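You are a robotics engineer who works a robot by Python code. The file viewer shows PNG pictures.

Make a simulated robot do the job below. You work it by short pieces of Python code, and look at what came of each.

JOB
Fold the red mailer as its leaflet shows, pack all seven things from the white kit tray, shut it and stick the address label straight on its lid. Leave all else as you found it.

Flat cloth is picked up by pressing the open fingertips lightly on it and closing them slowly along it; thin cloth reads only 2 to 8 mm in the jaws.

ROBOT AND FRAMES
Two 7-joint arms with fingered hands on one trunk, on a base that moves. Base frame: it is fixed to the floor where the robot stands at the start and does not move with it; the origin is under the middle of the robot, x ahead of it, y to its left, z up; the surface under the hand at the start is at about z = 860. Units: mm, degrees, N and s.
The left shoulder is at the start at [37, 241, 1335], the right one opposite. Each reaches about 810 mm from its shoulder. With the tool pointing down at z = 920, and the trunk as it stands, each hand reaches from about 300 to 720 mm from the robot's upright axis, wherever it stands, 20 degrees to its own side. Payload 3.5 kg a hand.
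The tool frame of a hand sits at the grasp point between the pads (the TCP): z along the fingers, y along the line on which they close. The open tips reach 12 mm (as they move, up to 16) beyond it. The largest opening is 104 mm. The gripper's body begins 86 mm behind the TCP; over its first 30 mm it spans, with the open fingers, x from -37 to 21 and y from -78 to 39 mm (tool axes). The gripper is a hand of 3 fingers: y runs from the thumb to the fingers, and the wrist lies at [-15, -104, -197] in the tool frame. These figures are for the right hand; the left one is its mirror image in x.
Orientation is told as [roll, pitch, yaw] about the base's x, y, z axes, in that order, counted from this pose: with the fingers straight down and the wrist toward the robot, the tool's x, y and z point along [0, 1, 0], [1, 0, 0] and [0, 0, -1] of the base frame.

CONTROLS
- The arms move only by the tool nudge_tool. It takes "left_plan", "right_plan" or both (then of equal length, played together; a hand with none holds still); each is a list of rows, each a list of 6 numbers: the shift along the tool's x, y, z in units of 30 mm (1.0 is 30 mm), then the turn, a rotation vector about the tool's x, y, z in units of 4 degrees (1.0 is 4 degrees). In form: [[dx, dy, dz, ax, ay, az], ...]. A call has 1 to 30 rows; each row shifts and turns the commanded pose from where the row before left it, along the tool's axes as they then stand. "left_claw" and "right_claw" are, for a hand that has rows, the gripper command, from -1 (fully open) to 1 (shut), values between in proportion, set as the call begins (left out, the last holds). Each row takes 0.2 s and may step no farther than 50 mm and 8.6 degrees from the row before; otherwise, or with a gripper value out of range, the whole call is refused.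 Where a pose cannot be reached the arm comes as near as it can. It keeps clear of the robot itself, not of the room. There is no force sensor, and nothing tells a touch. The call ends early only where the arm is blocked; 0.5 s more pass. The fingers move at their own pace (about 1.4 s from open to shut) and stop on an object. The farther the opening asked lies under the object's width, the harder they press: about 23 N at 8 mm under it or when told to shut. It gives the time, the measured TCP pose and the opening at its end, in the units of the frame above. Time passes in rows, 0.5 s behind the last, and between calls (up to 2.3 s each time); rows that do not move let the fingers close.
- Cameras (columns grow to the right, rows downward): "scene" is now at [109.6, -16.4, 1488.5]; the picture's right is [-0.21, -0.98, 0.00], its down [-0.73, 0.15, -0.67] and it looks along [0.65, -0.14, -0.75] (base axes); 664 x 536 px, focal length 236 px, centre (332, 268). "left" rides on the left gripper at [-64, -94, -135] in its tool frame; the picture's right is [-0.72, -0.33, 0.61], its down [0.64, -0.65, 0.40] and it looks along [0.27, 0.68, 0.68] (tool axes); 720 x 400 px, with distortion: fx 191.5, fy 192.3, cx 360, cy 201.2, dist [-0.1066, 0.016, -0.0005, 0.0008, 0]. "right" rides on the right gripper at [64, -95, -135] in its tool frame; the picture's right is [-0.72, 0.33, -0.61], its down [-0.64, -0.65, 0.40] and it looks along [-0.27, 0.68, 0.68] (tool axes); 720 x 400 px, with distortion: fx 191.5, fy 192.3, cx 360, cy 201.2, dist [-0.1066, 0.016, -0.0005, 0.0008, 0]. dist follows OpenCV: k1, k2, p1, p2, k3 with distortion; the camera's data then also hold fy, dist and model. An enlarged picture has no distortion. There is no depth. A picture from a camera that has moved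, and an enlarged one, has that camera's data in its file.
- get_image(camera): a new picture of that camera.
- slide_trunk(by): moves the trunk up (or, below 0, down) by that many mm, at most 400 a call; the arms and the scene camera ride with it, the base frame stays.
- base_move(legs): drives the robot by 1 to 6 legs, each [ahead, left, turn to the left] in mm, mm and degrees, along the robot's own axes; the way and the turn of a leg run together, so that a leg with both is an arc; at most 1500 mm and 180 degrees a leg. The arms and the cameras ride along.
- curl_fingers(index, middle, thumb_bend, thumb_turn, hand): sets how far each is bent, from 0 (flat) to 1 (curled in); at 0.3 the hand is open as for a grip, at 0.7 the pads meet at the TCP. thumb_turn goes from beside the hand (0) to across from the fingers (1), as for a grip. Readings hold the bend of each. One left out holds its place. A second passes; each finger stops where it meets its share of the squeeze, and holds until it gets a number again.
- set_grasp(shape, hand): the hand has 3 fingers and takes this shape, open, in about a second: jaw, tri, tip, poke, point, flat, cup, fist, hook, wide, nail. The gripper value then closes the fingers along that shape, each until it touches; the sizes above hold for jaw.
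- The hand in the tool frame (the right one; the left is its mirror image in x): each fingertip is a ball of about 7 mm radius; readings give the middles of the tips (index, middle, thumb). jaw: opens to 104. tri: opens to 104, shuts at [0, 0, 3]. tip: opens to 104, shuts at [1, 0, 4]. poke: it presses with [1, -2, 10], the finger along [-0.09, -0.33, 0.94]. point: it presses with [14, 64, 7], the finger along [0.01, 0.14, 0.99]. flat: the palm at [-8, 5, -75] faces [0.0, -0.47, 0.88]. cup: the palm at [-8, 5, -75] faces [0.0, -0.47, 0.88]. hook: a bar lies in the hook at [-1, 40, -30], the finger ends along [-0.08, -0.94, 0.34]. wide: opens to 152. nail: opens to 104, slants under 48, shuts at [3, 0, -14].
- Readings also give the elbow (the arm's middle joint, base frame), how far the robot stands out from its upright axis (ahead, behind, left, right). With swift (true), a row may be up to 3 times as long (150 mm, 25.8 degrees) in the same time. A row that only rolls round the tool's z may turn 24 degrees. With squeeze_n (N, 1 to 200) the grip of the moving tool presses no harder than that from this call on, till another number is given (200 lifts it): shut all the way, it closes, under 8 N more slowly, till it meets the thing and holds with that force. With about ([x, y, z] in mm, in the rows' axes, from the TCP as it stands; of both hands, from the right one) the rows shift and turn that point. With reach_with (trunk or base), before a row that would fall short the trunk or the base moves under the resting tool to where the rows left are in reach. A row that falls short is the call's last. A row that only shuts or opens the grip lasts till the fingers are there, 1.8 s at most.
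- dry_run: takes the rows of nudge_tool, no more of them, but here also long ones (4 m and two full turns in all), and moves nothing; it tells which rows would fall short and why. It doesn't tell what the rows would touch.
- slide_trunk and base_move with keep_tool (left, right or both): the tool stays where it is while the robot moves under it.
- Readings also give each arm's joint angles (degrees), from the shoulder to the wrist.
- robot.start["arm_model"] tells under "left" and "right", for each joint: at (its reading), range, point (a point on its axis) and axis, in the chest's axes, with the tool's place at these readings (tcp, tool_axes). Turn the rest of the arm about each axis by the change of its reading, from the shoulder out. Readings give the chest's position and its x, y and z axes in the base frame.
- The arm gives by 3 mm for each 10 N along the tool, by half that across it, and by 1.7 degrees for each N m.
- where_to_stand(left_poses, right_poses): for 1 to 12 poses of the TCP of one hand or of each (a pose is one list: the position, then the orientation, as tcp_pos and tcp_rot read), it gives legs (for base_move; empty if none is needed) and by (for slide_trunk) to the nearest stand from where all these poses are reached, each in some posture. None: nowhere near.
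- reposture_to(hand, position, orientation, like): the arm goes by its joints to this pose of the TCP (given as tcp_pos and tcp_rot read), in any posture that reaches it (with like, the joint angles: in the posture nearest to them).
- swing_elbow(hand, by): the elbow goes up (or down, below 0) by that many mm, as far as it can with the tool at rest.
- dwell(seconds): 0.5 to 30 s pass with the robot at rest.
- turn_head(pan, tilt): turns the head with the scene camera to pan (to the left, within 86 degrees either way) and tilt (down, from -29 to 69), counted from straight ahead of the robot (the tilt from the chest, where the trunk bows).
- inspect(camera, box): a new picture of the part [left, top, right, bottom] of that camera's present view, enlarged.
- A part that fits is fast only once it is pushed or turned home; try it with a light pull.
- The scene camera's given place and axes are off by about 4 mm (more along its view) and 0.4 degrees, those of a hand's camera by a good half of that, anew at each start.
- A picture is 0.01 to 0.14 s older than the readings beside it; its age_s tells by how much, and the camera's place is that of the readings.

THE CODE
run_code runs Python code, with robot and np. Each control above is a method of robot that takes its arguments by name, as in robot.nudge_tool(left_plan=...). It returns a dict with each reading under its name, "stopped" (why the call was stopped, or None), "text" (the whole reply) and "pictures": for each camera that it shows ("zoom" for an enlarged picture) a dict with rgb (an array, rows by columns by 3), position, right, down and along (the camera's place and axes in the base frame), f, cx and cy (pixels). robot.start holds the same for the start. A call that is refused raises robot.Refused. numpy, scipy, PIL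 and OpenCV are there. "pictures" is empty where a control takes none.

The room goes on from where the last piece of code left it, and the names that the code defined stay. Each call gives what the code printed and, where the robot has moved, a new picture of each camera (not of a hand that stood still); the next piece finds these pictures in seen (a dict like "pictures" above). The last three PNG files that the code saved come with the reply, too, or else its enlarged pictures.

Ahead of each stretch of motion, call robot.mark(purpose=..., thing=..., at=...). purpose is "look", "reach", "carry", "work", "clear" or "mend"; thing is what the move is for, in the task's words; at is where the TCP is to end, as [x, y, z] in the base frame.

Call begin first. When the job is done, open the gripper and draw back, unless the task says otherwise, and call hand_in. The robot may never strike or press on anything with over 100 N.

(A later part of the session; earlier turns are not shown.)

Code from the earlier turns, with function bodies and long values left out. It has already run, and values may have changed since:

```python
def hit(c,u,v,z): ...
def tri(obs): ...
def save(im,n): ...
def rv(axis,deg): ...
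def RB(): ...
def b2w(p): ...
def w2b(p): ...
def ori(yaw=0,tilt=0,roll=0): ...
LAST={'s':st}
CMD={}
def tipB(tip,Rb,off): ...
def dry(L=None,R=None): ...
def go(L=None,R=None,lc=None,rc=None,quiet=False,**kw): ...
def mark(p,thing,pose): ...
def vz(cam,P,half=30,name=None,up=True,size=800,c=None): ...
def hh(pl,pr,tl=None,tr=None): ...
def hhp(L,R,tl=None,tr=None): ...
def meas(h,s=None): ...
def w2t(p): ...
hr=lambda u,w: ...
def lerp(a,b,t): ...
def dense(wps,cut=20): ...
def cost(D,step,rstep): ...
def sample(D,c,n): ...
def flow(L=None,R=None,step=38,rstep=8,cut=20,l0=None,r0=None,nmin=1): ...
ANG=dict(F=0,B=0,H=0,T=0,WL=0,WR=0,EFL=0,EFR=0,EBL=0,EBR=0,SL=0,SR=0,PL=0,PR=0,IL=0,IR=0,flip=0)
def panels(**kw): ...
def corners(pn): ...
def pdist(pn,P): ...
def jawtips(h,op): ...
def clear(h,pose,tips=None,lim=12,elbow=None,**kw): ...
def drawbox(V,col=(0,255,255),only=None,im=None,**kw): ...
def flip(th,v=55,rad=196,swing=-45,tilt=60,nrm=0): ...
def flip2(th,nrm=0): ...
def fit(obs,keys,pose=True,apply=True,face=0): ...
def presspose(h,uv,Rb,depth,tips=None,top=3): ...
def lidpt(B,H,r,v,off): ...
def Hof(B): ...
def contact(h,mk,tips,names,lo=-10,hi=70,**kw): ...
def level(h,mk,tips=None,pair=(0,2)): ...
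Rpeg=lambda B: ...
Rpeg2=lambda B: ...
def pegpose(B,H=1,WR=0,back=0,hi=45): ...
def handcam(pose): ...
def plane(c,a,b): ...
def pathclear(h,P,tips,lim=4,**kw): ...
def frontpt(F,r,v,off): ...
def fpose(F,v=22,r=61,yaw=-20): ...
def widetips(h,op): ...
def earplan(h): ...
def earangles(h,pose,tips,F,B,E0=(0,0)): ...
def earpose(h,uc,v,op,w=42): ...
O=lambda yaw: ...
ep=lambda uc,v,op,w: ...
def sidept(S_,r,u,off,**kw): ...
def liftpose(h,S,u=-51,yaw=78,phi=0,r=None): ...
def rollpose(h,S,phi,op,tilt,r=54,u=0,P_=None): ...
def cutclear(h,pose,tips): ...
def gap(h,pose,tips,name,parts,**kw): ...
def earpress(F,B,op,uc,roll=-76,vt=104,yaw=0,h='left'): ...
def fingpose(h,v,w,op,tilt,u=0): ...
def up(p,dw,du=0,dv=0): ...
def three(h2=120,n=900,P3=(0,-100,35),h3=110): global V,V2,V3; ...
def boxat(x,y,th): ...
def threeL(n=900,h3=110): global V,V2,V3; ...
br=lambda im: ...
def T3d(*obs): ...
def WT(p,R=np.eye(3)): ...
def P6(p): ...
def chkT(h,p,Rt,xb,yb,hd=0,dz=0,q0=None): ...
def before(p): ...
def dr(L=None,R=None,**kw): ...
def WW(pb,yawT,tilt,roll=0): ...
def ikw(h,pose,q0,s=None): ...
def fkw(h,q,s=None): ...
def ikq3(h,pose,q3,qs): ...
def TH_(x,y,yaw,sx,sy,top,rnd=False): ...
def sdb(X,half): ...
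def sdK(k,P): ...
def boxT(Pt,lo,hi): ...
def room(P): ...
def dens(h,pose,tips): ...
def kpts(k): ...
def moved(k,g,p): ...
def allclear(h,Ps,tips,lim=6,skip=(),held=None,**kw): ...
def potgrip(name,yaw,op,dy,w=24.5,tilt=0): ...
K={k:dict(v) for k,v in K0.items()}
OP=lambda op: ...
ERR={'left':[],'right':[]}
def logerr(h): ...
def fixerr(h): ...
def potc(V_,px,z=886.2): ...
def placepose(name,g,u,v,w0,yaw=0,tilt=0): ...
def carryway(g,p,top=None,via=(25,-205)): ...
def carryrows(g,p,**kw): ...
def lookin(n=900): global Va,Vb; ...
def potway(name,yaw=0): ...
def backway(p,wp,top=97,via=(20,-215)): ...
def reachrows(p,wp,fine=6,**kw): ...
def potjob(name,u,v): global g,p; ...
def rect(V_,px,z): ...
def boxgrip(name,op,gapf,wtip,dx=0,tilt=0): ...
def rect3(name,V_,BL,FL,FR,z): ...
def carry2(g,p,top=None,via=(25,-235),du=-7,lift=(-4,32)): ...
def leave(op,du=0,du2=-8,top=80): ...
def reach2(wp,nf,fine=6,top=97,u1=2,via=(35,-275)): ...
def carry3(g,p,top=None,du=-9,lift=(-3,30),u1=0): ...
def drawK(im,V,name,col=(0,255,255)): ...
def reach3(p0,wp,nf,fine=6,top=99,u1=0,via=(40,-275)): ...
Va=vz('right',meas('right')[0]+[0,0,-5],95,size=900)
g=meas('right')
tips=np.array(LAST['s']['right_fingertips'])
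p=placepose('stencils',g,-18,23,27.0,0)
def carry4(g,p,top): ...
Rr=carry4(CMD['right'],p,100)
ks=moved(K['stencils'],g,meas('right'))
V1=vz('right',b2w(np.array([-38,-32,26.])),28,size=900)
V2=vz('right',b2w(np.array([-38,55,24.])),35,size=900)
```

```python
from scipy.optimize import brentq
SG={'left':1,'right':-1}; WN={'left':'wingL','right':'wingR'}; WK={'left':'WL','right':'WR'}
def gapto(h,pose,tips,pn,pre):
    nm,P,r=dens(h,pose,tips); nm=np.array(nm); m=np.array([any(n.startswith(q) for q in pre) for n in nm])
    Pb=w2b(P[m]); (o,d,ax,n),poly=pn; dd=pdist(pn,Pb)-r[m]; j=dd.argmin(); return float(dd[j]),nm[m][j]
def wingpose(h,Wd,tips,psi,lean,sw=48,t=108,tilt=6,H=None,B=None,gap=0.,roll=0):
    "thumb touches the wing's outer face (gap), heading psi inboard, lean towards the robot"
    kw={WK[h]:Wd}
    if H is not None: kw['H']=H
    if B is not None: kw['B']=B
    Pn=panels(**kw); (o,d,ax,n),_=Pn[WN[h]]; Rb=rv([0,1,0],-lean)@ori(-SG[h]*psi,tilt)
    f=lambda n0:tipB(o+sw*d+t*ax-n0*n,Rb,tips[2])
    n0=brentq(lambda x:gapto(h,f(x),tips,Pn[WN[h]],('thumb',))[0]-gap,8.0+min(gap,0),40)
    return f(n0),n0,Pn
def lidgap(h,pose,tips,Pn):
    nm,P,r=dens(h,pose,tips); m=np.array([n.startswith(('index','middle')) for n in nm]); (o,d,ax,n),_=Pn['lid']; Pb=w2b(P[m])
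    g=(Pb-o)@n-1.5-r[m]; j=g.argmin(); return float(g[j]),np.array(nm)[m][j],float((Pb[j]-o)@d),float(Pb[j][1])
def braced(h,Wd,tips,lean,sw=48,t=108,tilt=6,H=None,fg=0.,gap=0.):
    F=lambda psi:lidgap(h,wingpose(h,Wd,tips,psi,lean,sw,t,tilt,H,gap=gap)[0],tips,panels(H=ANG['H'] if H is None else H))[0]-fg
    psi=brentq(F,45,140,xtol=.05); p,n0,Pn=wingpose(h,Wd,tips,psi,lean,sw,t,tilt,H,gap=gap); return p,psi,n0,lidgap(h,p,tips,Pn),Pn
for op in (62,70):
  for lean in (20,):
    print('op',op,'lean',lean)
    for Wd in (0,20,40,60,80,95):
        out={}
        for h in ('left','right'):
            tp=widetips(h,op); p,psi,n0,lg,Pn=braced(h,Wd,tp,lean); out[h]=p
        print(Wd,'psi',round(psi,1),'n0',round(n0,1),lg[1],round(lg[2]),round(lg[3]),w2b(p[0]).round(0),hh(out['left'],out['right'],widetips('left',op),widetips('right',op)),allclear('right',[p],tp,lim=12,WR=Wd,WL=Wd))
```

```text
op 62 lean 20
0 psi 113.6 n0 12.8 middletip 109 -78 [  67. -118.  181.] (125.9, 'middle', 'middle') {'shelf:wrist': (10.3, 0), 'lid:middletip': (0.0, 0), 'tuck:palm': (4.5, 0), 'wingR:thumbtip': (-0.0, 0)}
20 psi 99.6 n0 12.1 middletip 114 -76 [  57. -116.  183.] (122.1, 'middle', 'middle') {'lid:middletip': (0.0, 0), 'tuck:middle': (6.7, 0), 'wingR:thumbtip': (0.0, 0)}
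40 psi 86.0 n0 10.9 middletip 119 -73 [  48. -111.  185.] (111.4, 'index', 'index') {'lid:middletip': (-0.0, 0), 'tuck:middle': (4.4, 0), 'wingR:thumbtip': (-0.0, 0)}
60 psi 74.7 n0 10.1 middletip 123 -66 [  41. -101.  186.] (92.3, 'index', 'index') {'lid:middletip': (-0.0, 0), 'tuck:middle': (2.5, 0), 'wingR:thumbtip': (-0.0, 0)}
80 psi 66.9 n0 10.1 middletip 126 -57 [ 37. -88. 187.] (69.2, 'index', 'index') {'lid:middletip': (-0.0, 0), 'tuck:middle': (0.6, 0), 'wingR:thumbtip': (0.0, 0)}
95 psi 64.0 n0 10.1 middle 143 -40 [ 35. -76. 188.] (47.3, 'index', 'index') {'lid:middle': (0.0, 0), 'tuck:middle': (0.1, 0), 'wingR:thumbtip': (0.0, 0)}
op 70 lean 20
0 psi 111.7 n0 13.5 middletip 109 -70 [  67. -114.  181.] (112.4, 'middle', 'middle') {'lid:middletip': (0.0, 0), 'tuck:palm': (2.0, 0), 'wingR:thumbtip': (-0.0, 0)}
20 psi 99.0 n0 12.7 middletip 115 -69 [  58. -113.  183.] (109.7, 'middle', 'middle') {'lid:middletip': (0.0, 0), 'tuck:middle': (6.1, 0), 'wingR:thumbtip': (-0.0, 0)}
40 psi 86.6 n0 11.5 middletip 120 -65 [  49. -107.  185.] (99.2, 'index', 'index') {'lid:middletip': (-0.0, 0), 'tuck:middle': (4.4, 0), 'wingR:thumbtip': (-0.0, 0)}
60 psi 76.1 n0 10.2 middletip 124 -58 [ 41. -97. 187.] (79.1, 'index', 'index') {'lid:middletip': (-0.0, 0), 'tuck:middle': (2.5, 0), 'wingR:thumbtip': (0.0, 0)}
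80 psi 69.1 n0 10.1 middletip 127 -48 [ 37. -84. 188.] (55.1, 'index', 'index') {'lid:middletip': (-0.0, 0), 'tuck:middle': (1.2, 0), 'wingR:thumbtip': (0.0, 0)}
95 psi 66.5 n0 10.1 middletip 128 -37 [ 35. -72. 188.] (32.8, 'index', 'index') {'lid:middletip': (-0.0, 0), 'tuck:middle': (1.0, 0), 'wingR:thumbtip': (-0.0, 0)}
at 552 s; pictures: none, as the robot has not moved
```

```python
def wori(h,psi,lean,tilt,pitch=0): return rv([0,1,0],-pitch)@rv([0,0,1],-SG[h]*(psi-90))@rv([0,1,0],-lean)@ori(-SG[h]*90,tilt)
def wingpose(h,Wd,tips,psi,lean,sw=48,t=108,tilt=6,H=None,B=None,gap=0.,pitch=0):
    kw={WK[h]:Wd}
    if H is not None: kw['H']=H
    if B is not None: kw['B']=B
    Pn=panels(**kw); (o,d,ax,n),_=Pn[WN[h]]; Rb=wori(h,psi,lean,tilt,pitch)
    f=lambda n0:tipB(o+sw*d+t*ax-n0*n,Rb,tips[2])
    n0=brentq(lambda x:gapto(h,f(x),tips,Pn[WN[h]],('thumb',))[0]-gap,8.0,40)
    return f(n0),n0,Pn
op=62; TP={h:widetips(h,op) for h in SG}
def show(h,p,**kw): return allclear(h,[p],TP[h],lim=12,**kw)
PP={h:[] for h in SG}
for Wd in (0,20,40,60,80,95):
    for h in SG:
        p,psi,n0,lg,Pn=braced(h,Wd,TP[h],24,sw=np.interp(Wd,[0,95],[49,44]),t=108-Wd/30,tilt=8); PP[h].append(p)
    print(Wd,'psi',round(psi,1),'n0',round(n0,1),lg[1],round(lg[2]),round(lg[3]),w2b(p[0]).round(0),hh(PP['left'][-1],p,TP['left'],TP['right']),show('right',p,WR=Wd,WL=Wd))
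for H,ps,pit in ((20,70,8),(35,76,16),(53,80,26)):
    for h in SG:
        p,n0,Pn=wingpose(h,95,TP[h],ps,24,44,105,8,H=H,pitch=pit); PP[h].append(p)
    print('H',H,w2b(p[0]).round(0),'wrist',w2b(p[0]+p[1]@[-15,-104,-197]).round(0),hh(PP['left'][-1],p,TP['left'],TP['right']),show('right',p,WR=95,WL=95,H=H))
for h in SG:
    q=LAST['s'][h+'_joint angles'] if h=='left' else [113,62,-140,115,-55,22,117]
    for p in PP[h]:
        r=ikw(h,p,q); q=r[0]; print(h,q.round(0),round(r[1],1),round(r[2],1))
```

```text
0 psi 112.0 n0 13.2 middletip 123 -80 [  67. -120.  187.] (136.7, 'middle', 'middle') {'lid:middletip': (0.0, 0), 'tuck:middle': (6.8, 0), 'wingR:thumbtip': (-0.0, 0)}
20 psi 98.4 n0 12.5 middletip 121 -77 [  57. -117.  185.] (127.2, 'middle', 'middle') {'lid:middletip': (0.0, 0), 'tuck:middle': (6.5, 0), 'wingR:thumbtip': (0.0, 0)}
40 psi 86.0 n0 11.7 middletip 119 -72 [  49. -110.  184.] (111.1, 'index', 'index') {'lid:middletip': (-0.0, 0), 'tuck:middle': (6.0, 0), 'wingR:thumbtip': (0.0, 0)}
60 psi 75.8 n0 10.6 middletip 117 -64 [ 42. -99. 182.] (87.3, 'index', 'index') {'lid:middletip': (-0.0, 0), 'tuck:middle': (5.6, 0), 'wingR:thumbtip': (0.0, 0)}
80 psi 69.3 n0 10.1 middletip 116 -53 [ 39. -86. 181.] (60.6, 'index', 'index') {'lid:middletip': (-0.0, 0), 'tuck:middle': (5.2, 0), 'wingR:thumbtip': (-0.0, 0)}
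95 psi 67.4 n0 10.1 middletip 116 -43 [ 38. -75. 180.] (38.4, 'index', 'index') {'lid:middletip': (-0.0, 0), 'tuck:middle': (5.1, 0), 'wingR:thumbtip': (-0.0, 0)}
H 20 [ 13. -74. 167.] wrist [-111. -176.  323.] (37.3, 'index', 'index') {'lid:middletip': (2.3, 0), 'tuck:middle': (6.1, 0), 'wingR:thumbtip': (-0.0, 0)}
H 35 [-12. -73. 145.] wrist [-146. -186.  285.] (35.5, 'index', 'index') {'lid:middle': (7.8, 0), 'tuck:middle': (9.8, 0), 'wingR:thumbtip': (-0.0, 0)}
H 53 [-32. -73. 113.] wrist [-180. -191.  231.] (35.3, 'index', 'index') {'lid:middle': (9.7, 0), 'tuck:palm': (3.2, 0), 'wingR:thumbtip': (0.0, 0)}
left [  94.   49. -114.   95.  -36.   42.   67.] 0.0 0.0
left [ 101.   52. -124.  107.  -41.   23.   81.] 0.0 0.0
left [ 113.   46. -142.  116.  -35.    1.   89.] 0.0 0.0
left [ 116.   41. -147.  123.  -14.  -15.   78.] 0.0 0.0
left [ 116.   36. -147.  126.   -8.  -26.   80.] 0.0 0.0
left [ 115.   34. -146.  127.   -5.  -30.   81.] 0.0 0.0
left [ 108.   37. -146.  132.  -17.  -42.   77.] 0.0 0.0
left [  98.   39. -147.  134.  -32.  -49.   71.] 0.0 0.0
left [  85.   40. -147.  129.  -48.  -57.   65.] 0.0 0.0
right [  94.   45. -114.  101.  -45.   32.   82.] 0.0 0.0
right [ 107.   42. -134.  112.  -43.    8.   94.] 0.0 0.0
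right [ 116.   32. -147.  120.  -27.  -14.   94.] 0.0 0.0
right [ 117.   27. -147.  125.  -11.  -28.   89.] 0.0 0.0
right [ 116.   22. -146.  126.   -3.  -38.   90.] 0.0 0.0
right [ 115.   19. -144.  126.    0.  -41.   91.] 0.0 0.0
right [ 109.   18. -146.  131.   -9.  -56.   88.] 0.0 0.0
right [  99.   19. -147.  133.  -20.  -66.   79.] 0.0 0.0
right [  85.   20. -147.  129.  -33.  -74.   67.] 0.0 0.0
at 552 s; pictures: none, as the robot has not moved
```

```python
K['stencils']=ks; K['stencils']['p']=b2w(np.array([-16,23.5,24.8]))
LEAN,TILT=24,4
def foldposes(Ws,tips=None,t0=108):
    out={h:[] for h in SG}
    for Wd in Ws:
        for h in SG:
            w=max(Wd,ANG[WK[h]]) 
            p,psi,n0,lg,Pn=braced(h,w,(tips or TP)[h],LEAN,sw=np.interp(Wd,[0,95],[49,44]),t=t0-Wd/30,tilt=TILT); out[h].append(p)
    return out
FP=foldposes((0,20,40,60,80,95))
for H,ps,pit in ((20,70,8),(35,76,17),(53,80,29)):
    for h in SG: FP[h].append(wingpose(h,95,TP[h],ps,LEAN,44,105,TILT,H=H,pitch=pit)[0])
PRE={}
for h in SG:
    p=FP[h][0]; pb=w2b(p[0]); PRE[h]=(b2w(np.array([pb[0]-52,pb[1],pb[2]-2])),RB()@wori(h,104,LEAN-4,TILT))
c=CMD['right']; Rr=[up(c,35,du=1),up(c,75,du=4,dv=-6)]
mid=lerp(c,PRE['right'],.45); 
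Lp,Rp=flow(L=[PRE['left']],R=[(b2w(np.array([-18,-45,150.])),mid[1]),PRE['right']],r0=Rr[-1],step=35,rstep=8.3,cut=25)
print(len(Rp),hhp(Lp,Rp,widetips('left',122),widetips('right',122)))
print(allclear('right',Rr,widetips('right',58),lim=8)); print(allclear('right',Rp,widetips('right',122),lim=12)); print(allclear('left',Lp,widetips('left',122),lim=12))
t=dry(L=[CMD['left']]*2+Lp+FP['left'],R=Rr+Rp+FP['right'])
```

```text
13 (77.8, 'middletip', 'indextip', 8)
{}
{'lid:middletip': (11.5, 0)}
{}
every row is in reach
left fingertips at the last pose, as now bent (base frame): [[588.0, -157.0, 968.0], [599.0, -156.0, 982.0], [594.0, -98.0, 966.0]]
right fingertips at the last pose, as now bent (base frame): [[578.0, -240.0, 966.0], [588.0, -243.0, 979.0], [566.0, -299.0, 964.0]]
at 552 s; pictures: scene
```

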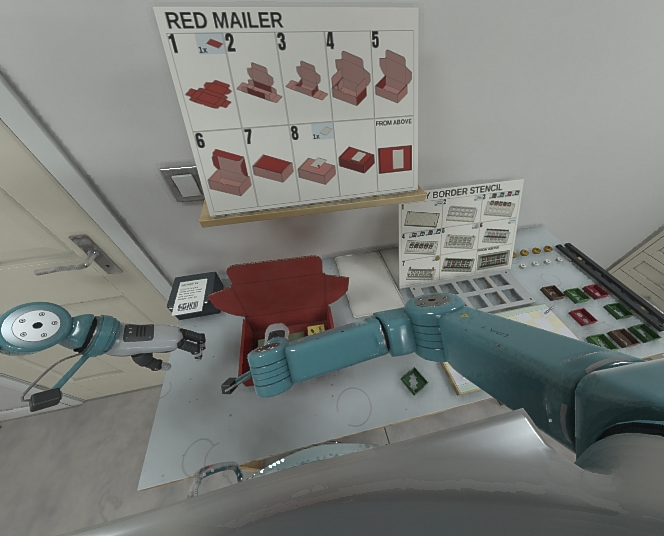

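```python
c=CMD['right']; Rr=[c,up(c,36,du=0),up(c,76,du=-3,dv=-4)]
Lp,Rp=flow(L=[PRE['left']],R=[(b2w(np.array([-22,-45,150.])),mid[1]),PRE['right']],r0=Rr[-1],step=35,rstep=8.3,cut=25)
print(allclear('right',Rr,widetips('right',57),lim=8),allclear('right',Rp,widetips('right',122),lim=12))
mark('clear','stencils set down in the mailer',Rr[-1]); s=go(R=Rr,rc=OP(57),quiet=True)
mark('reach',"the lid's two wings",PRE['right']); s=go(L=Lp,R=Rp,lc=OP(122),rc=OP(122),squeeze_n=200)
ERR['right'].clear(); ERR['left'].clear(); logerr('left'); logerr('right')
VL=vz('left',b2w(np.array([66,95,150.])),135,size=900); VR=vz('right',b2w(np.array([66,-95,150.])),135,size=900)
save(np.hstack([drawbox(VL,only=('lid','wing','tuck','back','spine')),drawbox(VR,only=('lid','wing','tuck','back','spine'))]),'a.png')
```

```text
{'brushes:middletip': (6.4, 0), 'stencils:middletip': (1.0, 0), 'front:thumb': (4.2, 0)} {}
t 557.6 stopped None
L B [ 15.8 118.3 182.3] rpy [  20.3   -3.8 -105.5] err [ 1.  -1.3 -0.3] [-0.1 -0.2 -0.1] w 115.9 wide [0.24, 0.25, 0.02, 0.98] q [  98   56 -118  113  -60   30   99]
   tips [[-6.0, 66.2, -1.8], [11.2, 68.1, -1.3], [0.1, -68.5, -2.8]] B [[-7.8, 56.3, 186.3], [7.5, 50.5, 191.9], [33.2, 184.6, 180.4]]
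R B [  14.5 -117.7  180.7] rpy [-20.   -3.6 105.1] err [ 1.6  1.9 -1.7] [-0.2  0.  -0.2] w 122.6 wide [0.26, 0.25, 0.0, 1.0] q [ 62  51 -76 118  84 -48 -51]
   tips [[5.9, 67.3, -3.1], [-10.4, 67.6, -1.5], [-0.2, -68.3, -4.5]] B [[-9.4, -54.6, 185.8], [5.9, -50.4, 189.9], [31.1, -184.1, 180.7]]
at 567 s; pictures: scene, right, left, a.png
```

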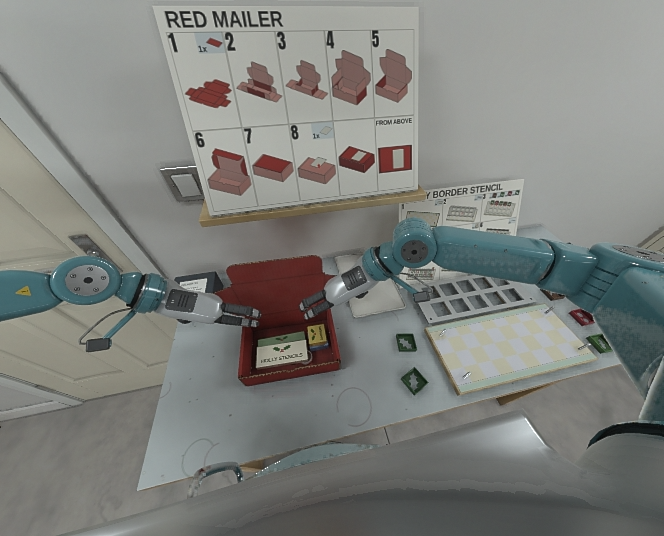

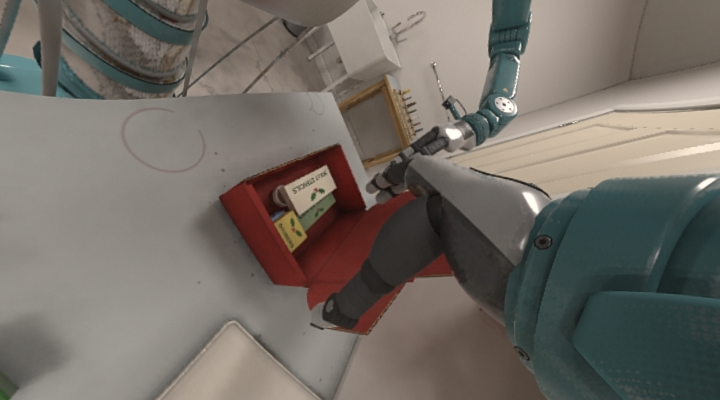

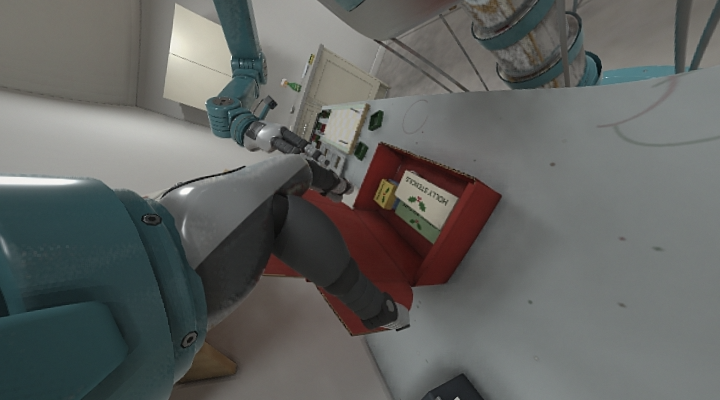

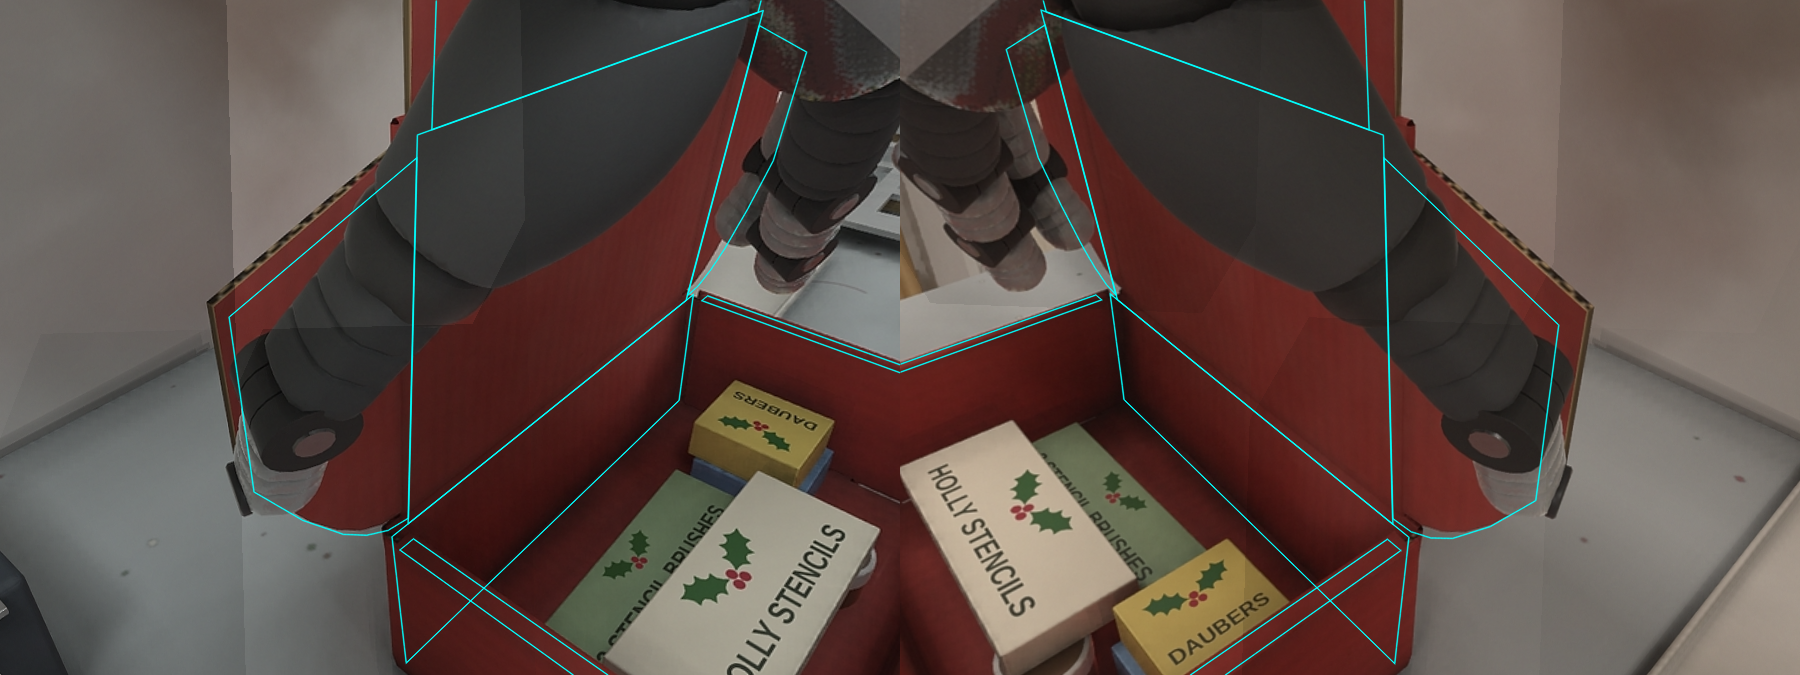

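```python
VS=vz('scene',b2w(np.array([20,0,130.])),200,size=1500)
save(drawbox(VS,only=('lid','wing','tuck','back','spine','front')),'a.png')
VL2=vz('left',b2w(np.array([0,40,40.])),150,size=900); VR2=vz('right',b2w(np.array([0,-40,40.])),150,size=900)
save(np.hstack([drawbox(VL2,only=('front','back','spine','outer')),drawbox(VR2,only=('front','back','spine','outer'))]),'b.png')
```

```text
at 586 s; pictures: a.png, b.png
```

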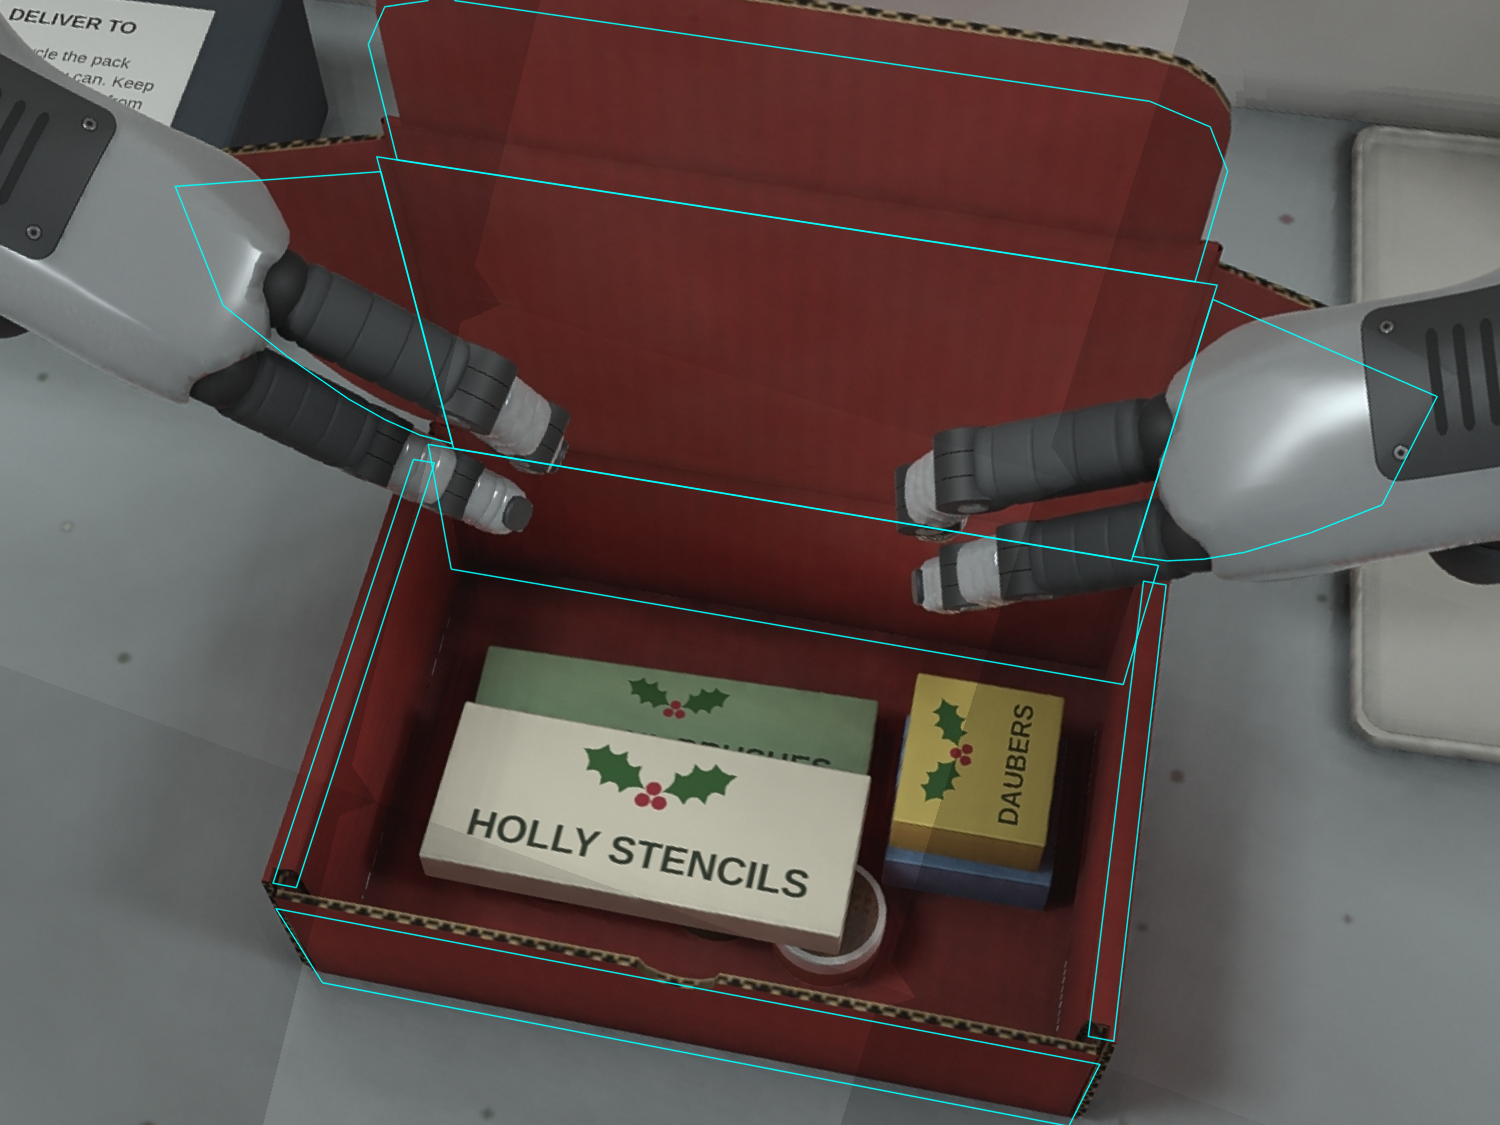

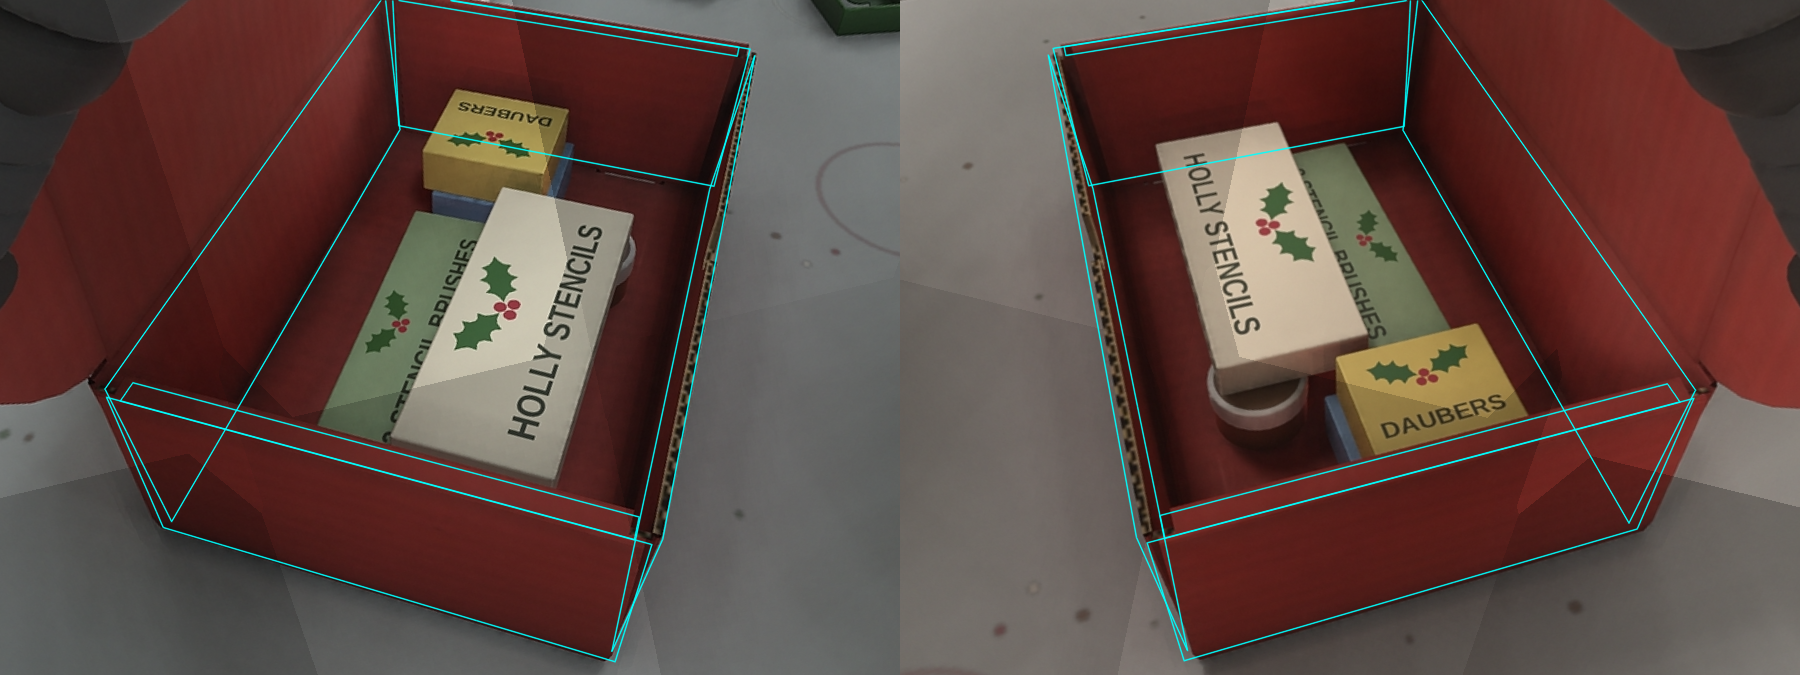

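```python
print(w2b(tri([(VS,385,118),(VL,396,121)])[0]),w2b(tri([(VS,1217,243),(VR,510,121)])[0]))
print(w2b(tri([(VS,277,895),(VL2,657,537),(VR2,155,52)])[0]),w2b(tri([(VS,1101,1051),(VL2,752,52),(VR2,247,533)])[0]))
obs=[(VS,'lid',(144,104.6),(385,118)),(VL,'lid',(144,104.6),(396,121)),(VS,'lid',(144,-104.6),(1217,243)),(VR,'lid',(144,-104.6),(510,121)),
(VL,'wingL',(59.5,117.5),(210,303)),(VR,'wingR',(59.5,117.5),(690,308)),
(VS,'front',(68.7,112.7),(277,895)),(VL2,'front',(68.7,112.7),(657,537)),(VR2,'front',(68.7,112.7),(155,52)),
(VS,'front',(68.7,-112.7),(1101,1051)),(VL2,'front',(68.7,-112.7),(752,52)),(VR2,'front',(68.7,-112.7),(247,533)),
(VL2,'outerL',(0,-75.3,-1.5),(612,657)),(VR2,'outerR',(0,-75.3,-1.5),(297,657)),(VL2,'outerL',(0,75.3,-1.5),(155,524)),(VR2,'outerR',(0,75.3,-1.5),(749,526)),
(VL2,'outerL',(69.5,75.3,-1.5),(98,398)),(VR2,'outerR',(69.5,75.3,-1.5),(807,398)),
(VL2,'wingL',(0,3),(97,372)),(VR2,'wingR',(0,3),(806,372))]
fit(obs,['F','B','H','WL','WR'])
save(np.hstack([drawbox(VL,only=('lid','wing','tuck','back','spine')),drawbox(VR,only=('lid','wing','tuck','back','spine'))]),'a.png')
save(drawbox(VS,only=('lid','wing','tuck','back','spine','front')),'b.png')
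```

```text
[ 77.5 104.2 216.5] [  79.8 -103.2  215.1]
[-75.1 113.   70.9] [ -75.3 -112.8   71.3]
shift [ 2.9 -0.   0.2] {'F': 86.6, 'B': 84.9, 'H': 6.3, 'WL': 1.9, 'WR': 2.9} res [1.6 2.8 1.3 1.5 0.7 0.7 1.6 1.  1.  0.6 2.1 0.5 2.5 1.6 1.8 1.1 0.9 0.3 4.3 4.7]
at 586 s; pictures: a.png, b.png
```

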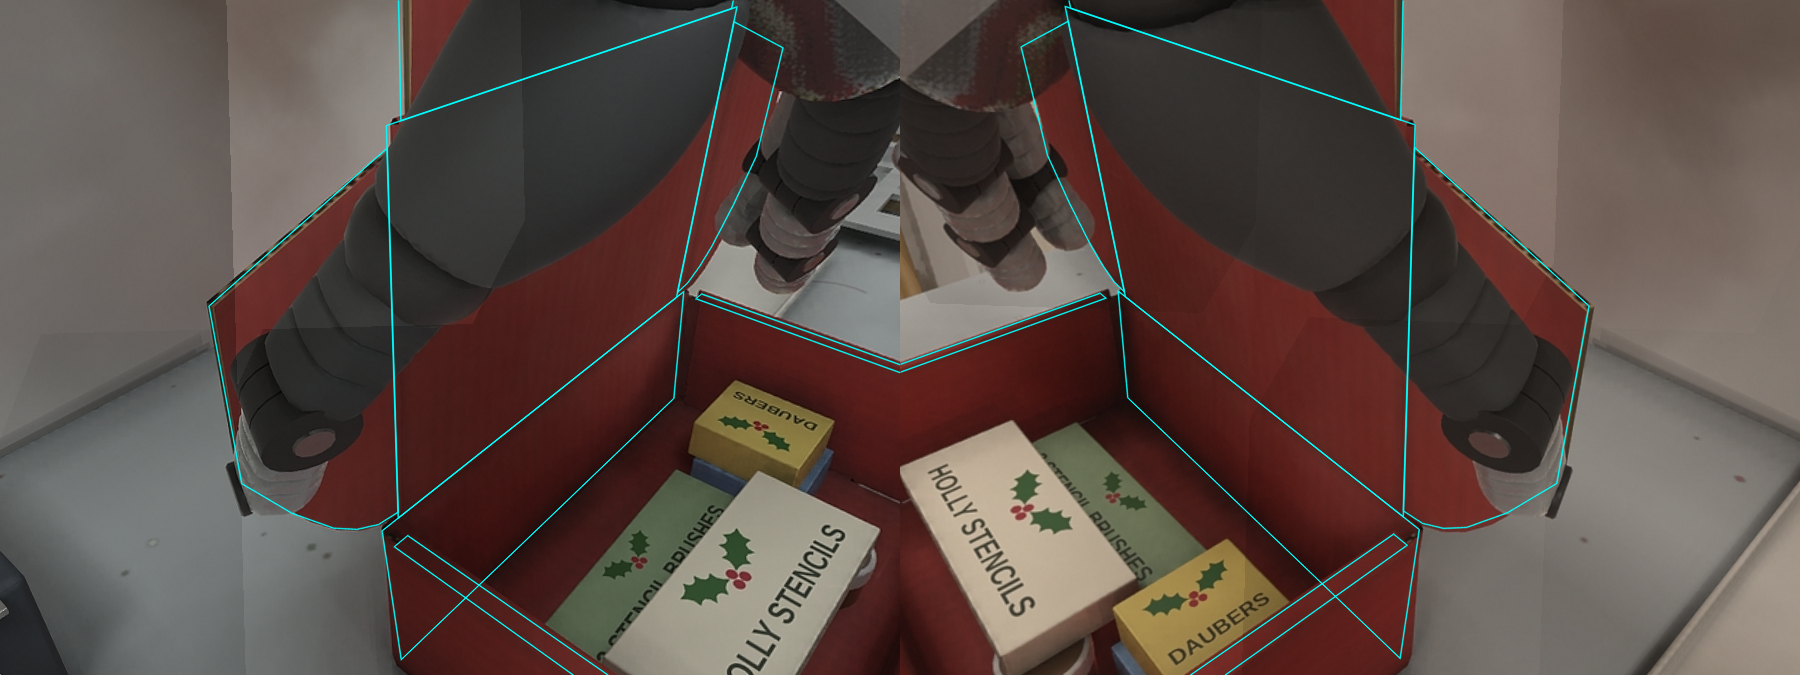

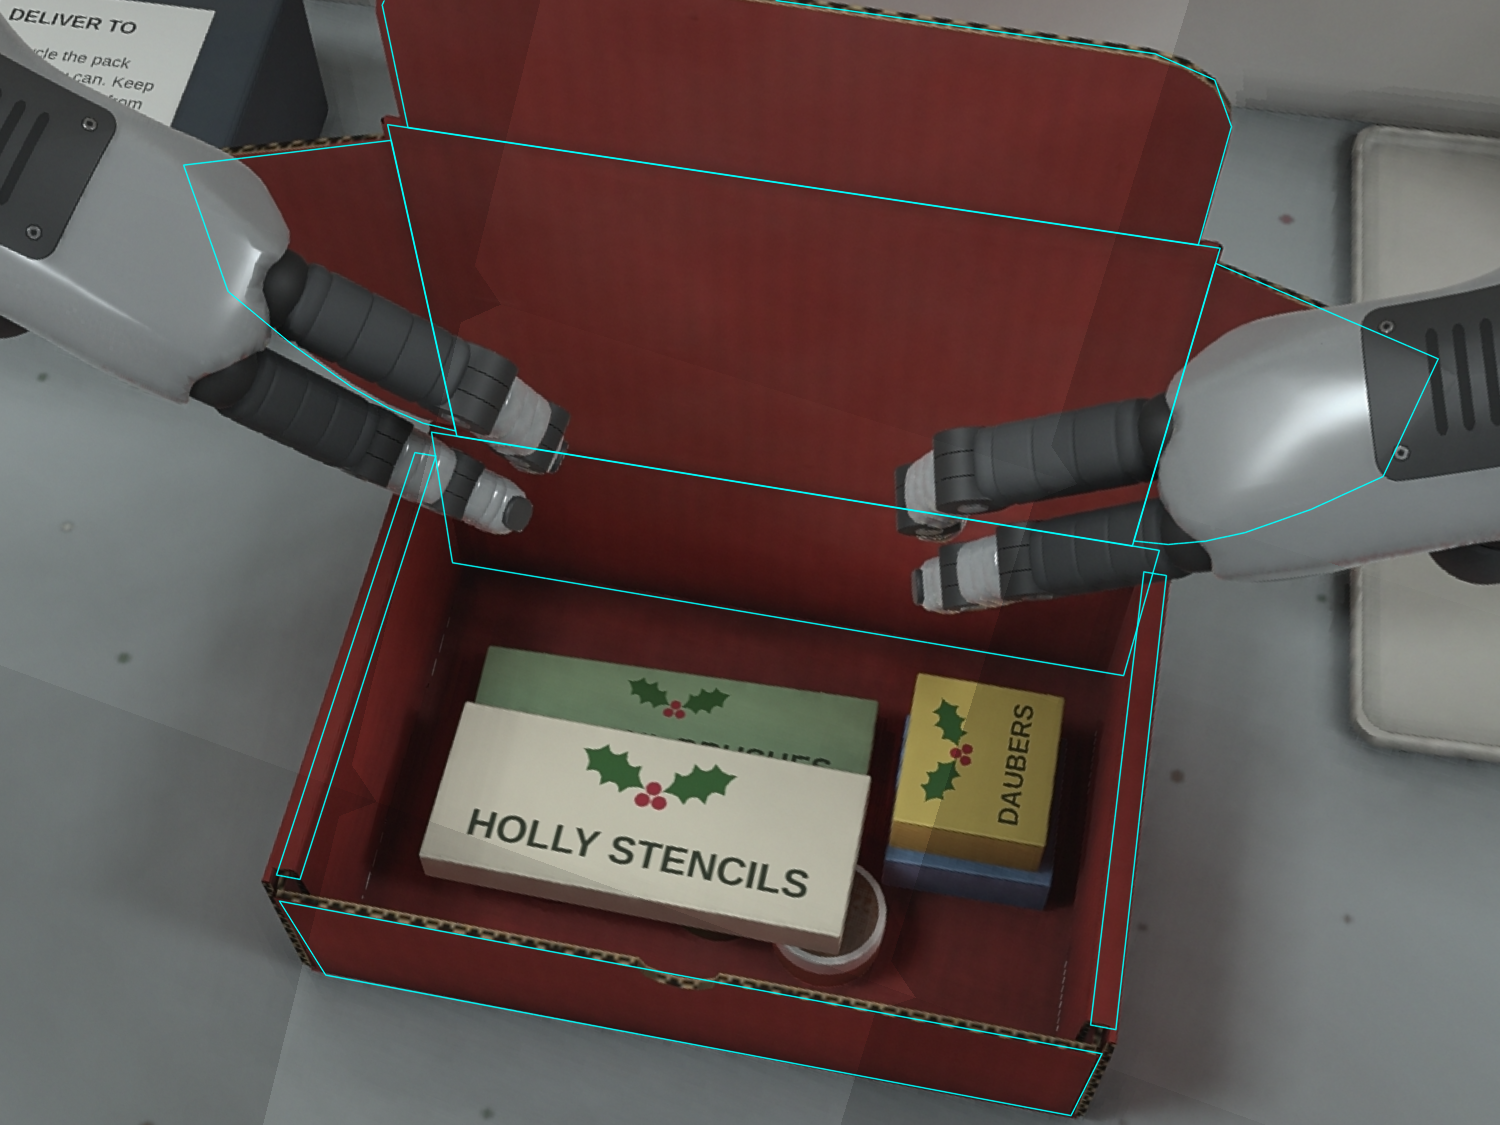

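```python
ENT={}
for h in SG:
    p,psi,n0,lg,Pn=braced(h,ANG[WK[h]],TP[h],LEAN,sw=49,t=108,tilt=TILT,fg=2.5,gap=2.0); ENT[h]=p
    print(h,round(psi,1),round(n0,1),w2b(p[0]).round(1),'wrist',w2t(p[0]+p[1]@np.array([15*SG[h],-104,-197])).round(0))
    for o_ in (120,104,90,76,62): print('  ',o_,allclear(h,[p],widetips(h,o_),lim=12))
Lp,Rp=flow(L=[ENT['left']],R=[ENT['right']],step=16,rstep=5)
for h,P in (('left',Lp),('right',Rp)): print(h,len(P),allclear(h,P,np.array(LAST['s'][h+'_fingertips']),lim=12))
FP=foldposes((10,20,30,40,50,60,70,80,90,97))
for H,ps,pit in ((20,70,8),(35,76,17),(53,80,29)):
    for h in SG: FP[h].append(wingpose(h,97,TP[h],ps,LEAN,44,105,TILT,H=H,pitch=pit)[0])
t=dry(L=Lp+FP['left'],R=Rp+FP['right'])
print(LAST['s']['right_elbow'],w2t(np.array(LAST['s']['right_elbow'])))
```

```text
left 115.4 15.6 [ 72.8 120.7 184.1] wrist [293. 224. 363.]
   120 {}
   104 {'wingL:thumbtip': (9.5, 0)}
   90 {'lid:middletip': (9.1, 0), 'wingL:thumbtip': (6.5, 0)}
   76 {'lid:middletip': (5.8, 0), 'wingL:thumbtip': (4.5, 0)}
   62 {'lid:middletip': (2.5, 0), 'wingL:thumbtip': (2.0, 0)}
right 114.7 15.6 [  72.3 -120.7  184.1] wrist [ 273. -284.  363.]
   120 {'shelf:wrist': (6.6, 0)}
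   104 {'shelf:wrist': (6.6, 0), 'wingR:thumbtip': (9.5, 0)}
   90 {'shelf:wrist': (6.6, 0), 'lid:middletip': (9.0, 0), 'wingR:thumbtip': (6.6, 0)}
   76 {'shelf:wrist': (6.6, 0), 'lid:middletip': (5.7, 0), 'wingR:thumbtip': (4.6, 0)}
   62 {'shelf:wrist': (6.6, 0), 'lid:middletip': (2.5, 0), 'wingR:thumbtip': (2.0, 0)}
left 4 {'wingL:thumbtip': (10.5, 2)}
right 4 {'shelf:wrist': (6.6, 3)}
every row is in reach
left fingertips at the last pose, as now bent (base frame): [[588.0, -196.0, 979.0], [599.0, -197.0, 993.0], [596.0, -62.0, 967.0]]
right fingertips at the last pose, as now bent (base frame): [[589.0, -201.0, 978.0], [600.0, -205.0, 990.0], [559.0, -334.0, 966.0]]
[400.5, -666.3, 1234.2] [  57.  -511.   374.2]
at 588 s; pictures: scene
```

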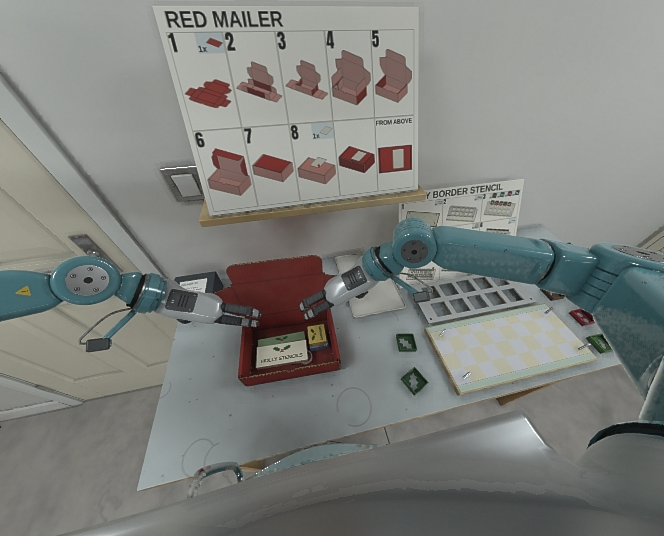

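```python
for h in SG:
    p,psi,n0,lg,Pn=braced(h,ANG[WK[h]],TP[h],28,sw=49,t=109,tilt=TILT,fg=2.5,gap=2.0); ENT[h]=p
    print(h,round(psi,1),round(n0,1),w2b(p[0]).round(1),[allclear(h,[p],widetips(h,o_),lim=20,skip=('lid','tuck')) for o_ in (120,90,62)])
Lp,Rp=flow(L=[ENT['left']],R=[ENT['right']],step=17,rstep=5)
print(dr(L=Lp,R=Rp))
mark('reach',"the lid's two wings",ENT['right']); s=go(L=Lp,R=Rp,quiet=True); logerr('left'); logerr('right')
print([ (h,allclear(h,[meas(h)],widetips(h,o_),lim=12)) for h in SG for o_ in (90,62)])
```

```text
left 115.5 16.3 [ 73.  120.9 184.9] [{'wingL:thumbtip': (18.2, 0)}, {'wingL:thumbtip': (6.6, 0)}, {'wingL:thumbtip': (2.0, 0)}]
right 114.8 16.2 [  72.5 -120.9  184.9] [{'shelf:wrist': (17.6, 0), 'wingR:thumbtip': (18.3, 0)}, {'shelf:wrist': (17.6, 0), 'wingR:thumbtip': (6.6, 0)}, {'shelf:wrist': (17.6, 0), 'wingR:thumbtip': (2.0, 0)}]
every row is in reach
[('left', {'lid:middletip': (9.4, 0), 'wingL:thumbtip': (6.0, 0)}), ('left', {'lid:middletip': (2.7, 0), 'wingL:thumbtip': (1.8, 0)}), ('right', {'lid:middletip': (7.1, 0), 'wingR:thumbtip': (6.7, 0)}), ('right', {'lid:middletip': (0.5, 0), 'tuck:middle': (11.9, 0), 'wingR:thumbtip': (2.8, 0)})]
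at 592 s; pictures: scene, right, left
```

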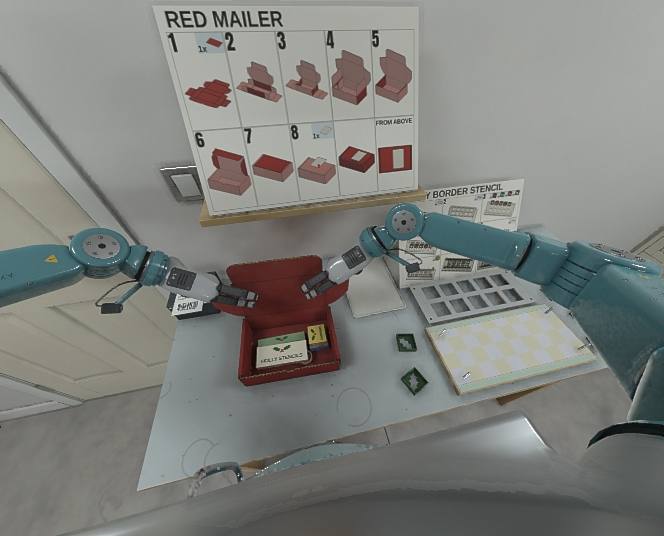

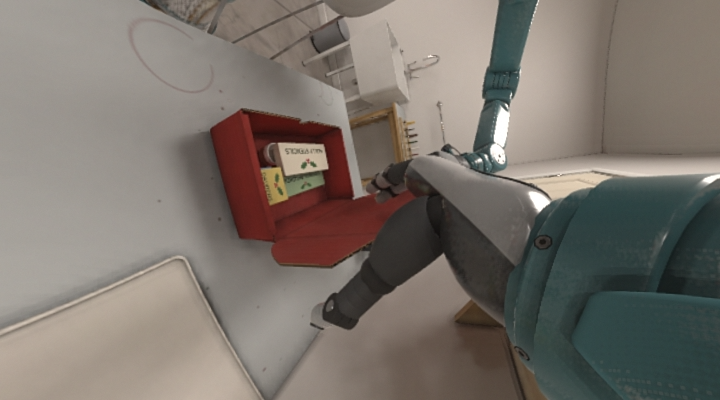

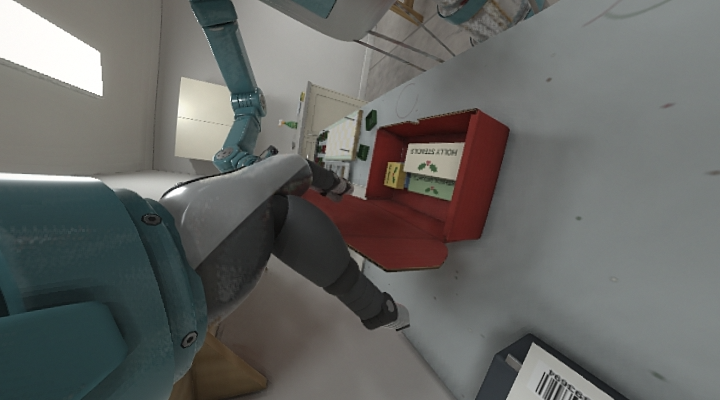

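```python
s=go(L=[CMD['left']],R=[CMD['right']],lc=OP(62),rc=OP(62)); logerr('left'); logerr('right')
def lookw(only=('lid','wing','tuck','spine','front'),half=110,P=(50,115,160)):
    global VL,VR
    VL=vz('left',b2w(np.array([P[0],P[1],P[2]],float)),half,size=900); VR=vz('right',b2w(np.array([P[0],-P[1],P[2]],float)),half,size=900)
    save(np.hstack([drawbox(VL,only=only),drawbox(VR,only=only)]),'a.png')
lookw()
for h in SG: print(h,allclear(h,[meas(h)],np.array(s[h+'_fingertips']),lim=12),np.round(ERR[h],1).tolist())
```

```text
t 596.3 stopped None
L B [ 73.  120.1 184.2] rpy [  28.4   -3.4 -117.4] err [-0.1 -0.8 -0.7] [-0.  -0.4 -0. ] w 63.3 wide [0.46, 0.46, 0.45, 0.99] q [  88   51 -105   96  -48   43   71]
   tips [[-5.5, 38.3, 3.1], [10.9, 37.7, 4.2], [0.0, -38.8, 2.0]] B [[52.2, 87.5, 181.1], [65.9, 81.5, 187.9], [91.6, 154.0, 180.1]]
R B [  74.6 -118.2  182.7] rpy [-28.2  -3.3 116.6] err [ 2.   2.8 -2.2] [-0.1 -0.2 -0.2] w 62.0 wide [0.46, 0.46, 0.46, 1.0] q [ 62  45 -71 101  99 -51 -82]
   tips [[6.0, 37.1, 3.6], [-10.9, 37.8, 3.8], [0.4, -38.0, 3.4]] B [[54.6, -86.3, 178.8], [67.9, -79.4, 186.7], [92.6, -151.4, 177.3]]
left {'lid:middletip': (2.5, 0), 'wingL:thumbtip': (2.6, 0)} [[0.8, -1.4, -0.3], [-0.2, -0.9, -0.6], [-0.2, -0.8, -0.7]]
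right {'lid:middletip': (0.5, 0), 'wingR:thumbtip': (2.3, 0)} [[1.9, 1.6, -1.7], [2.4, 2.5, -2.1], [2.4, 2.5, -2.2]]
at 596 s; pictures: scene, right, left, a.png
```

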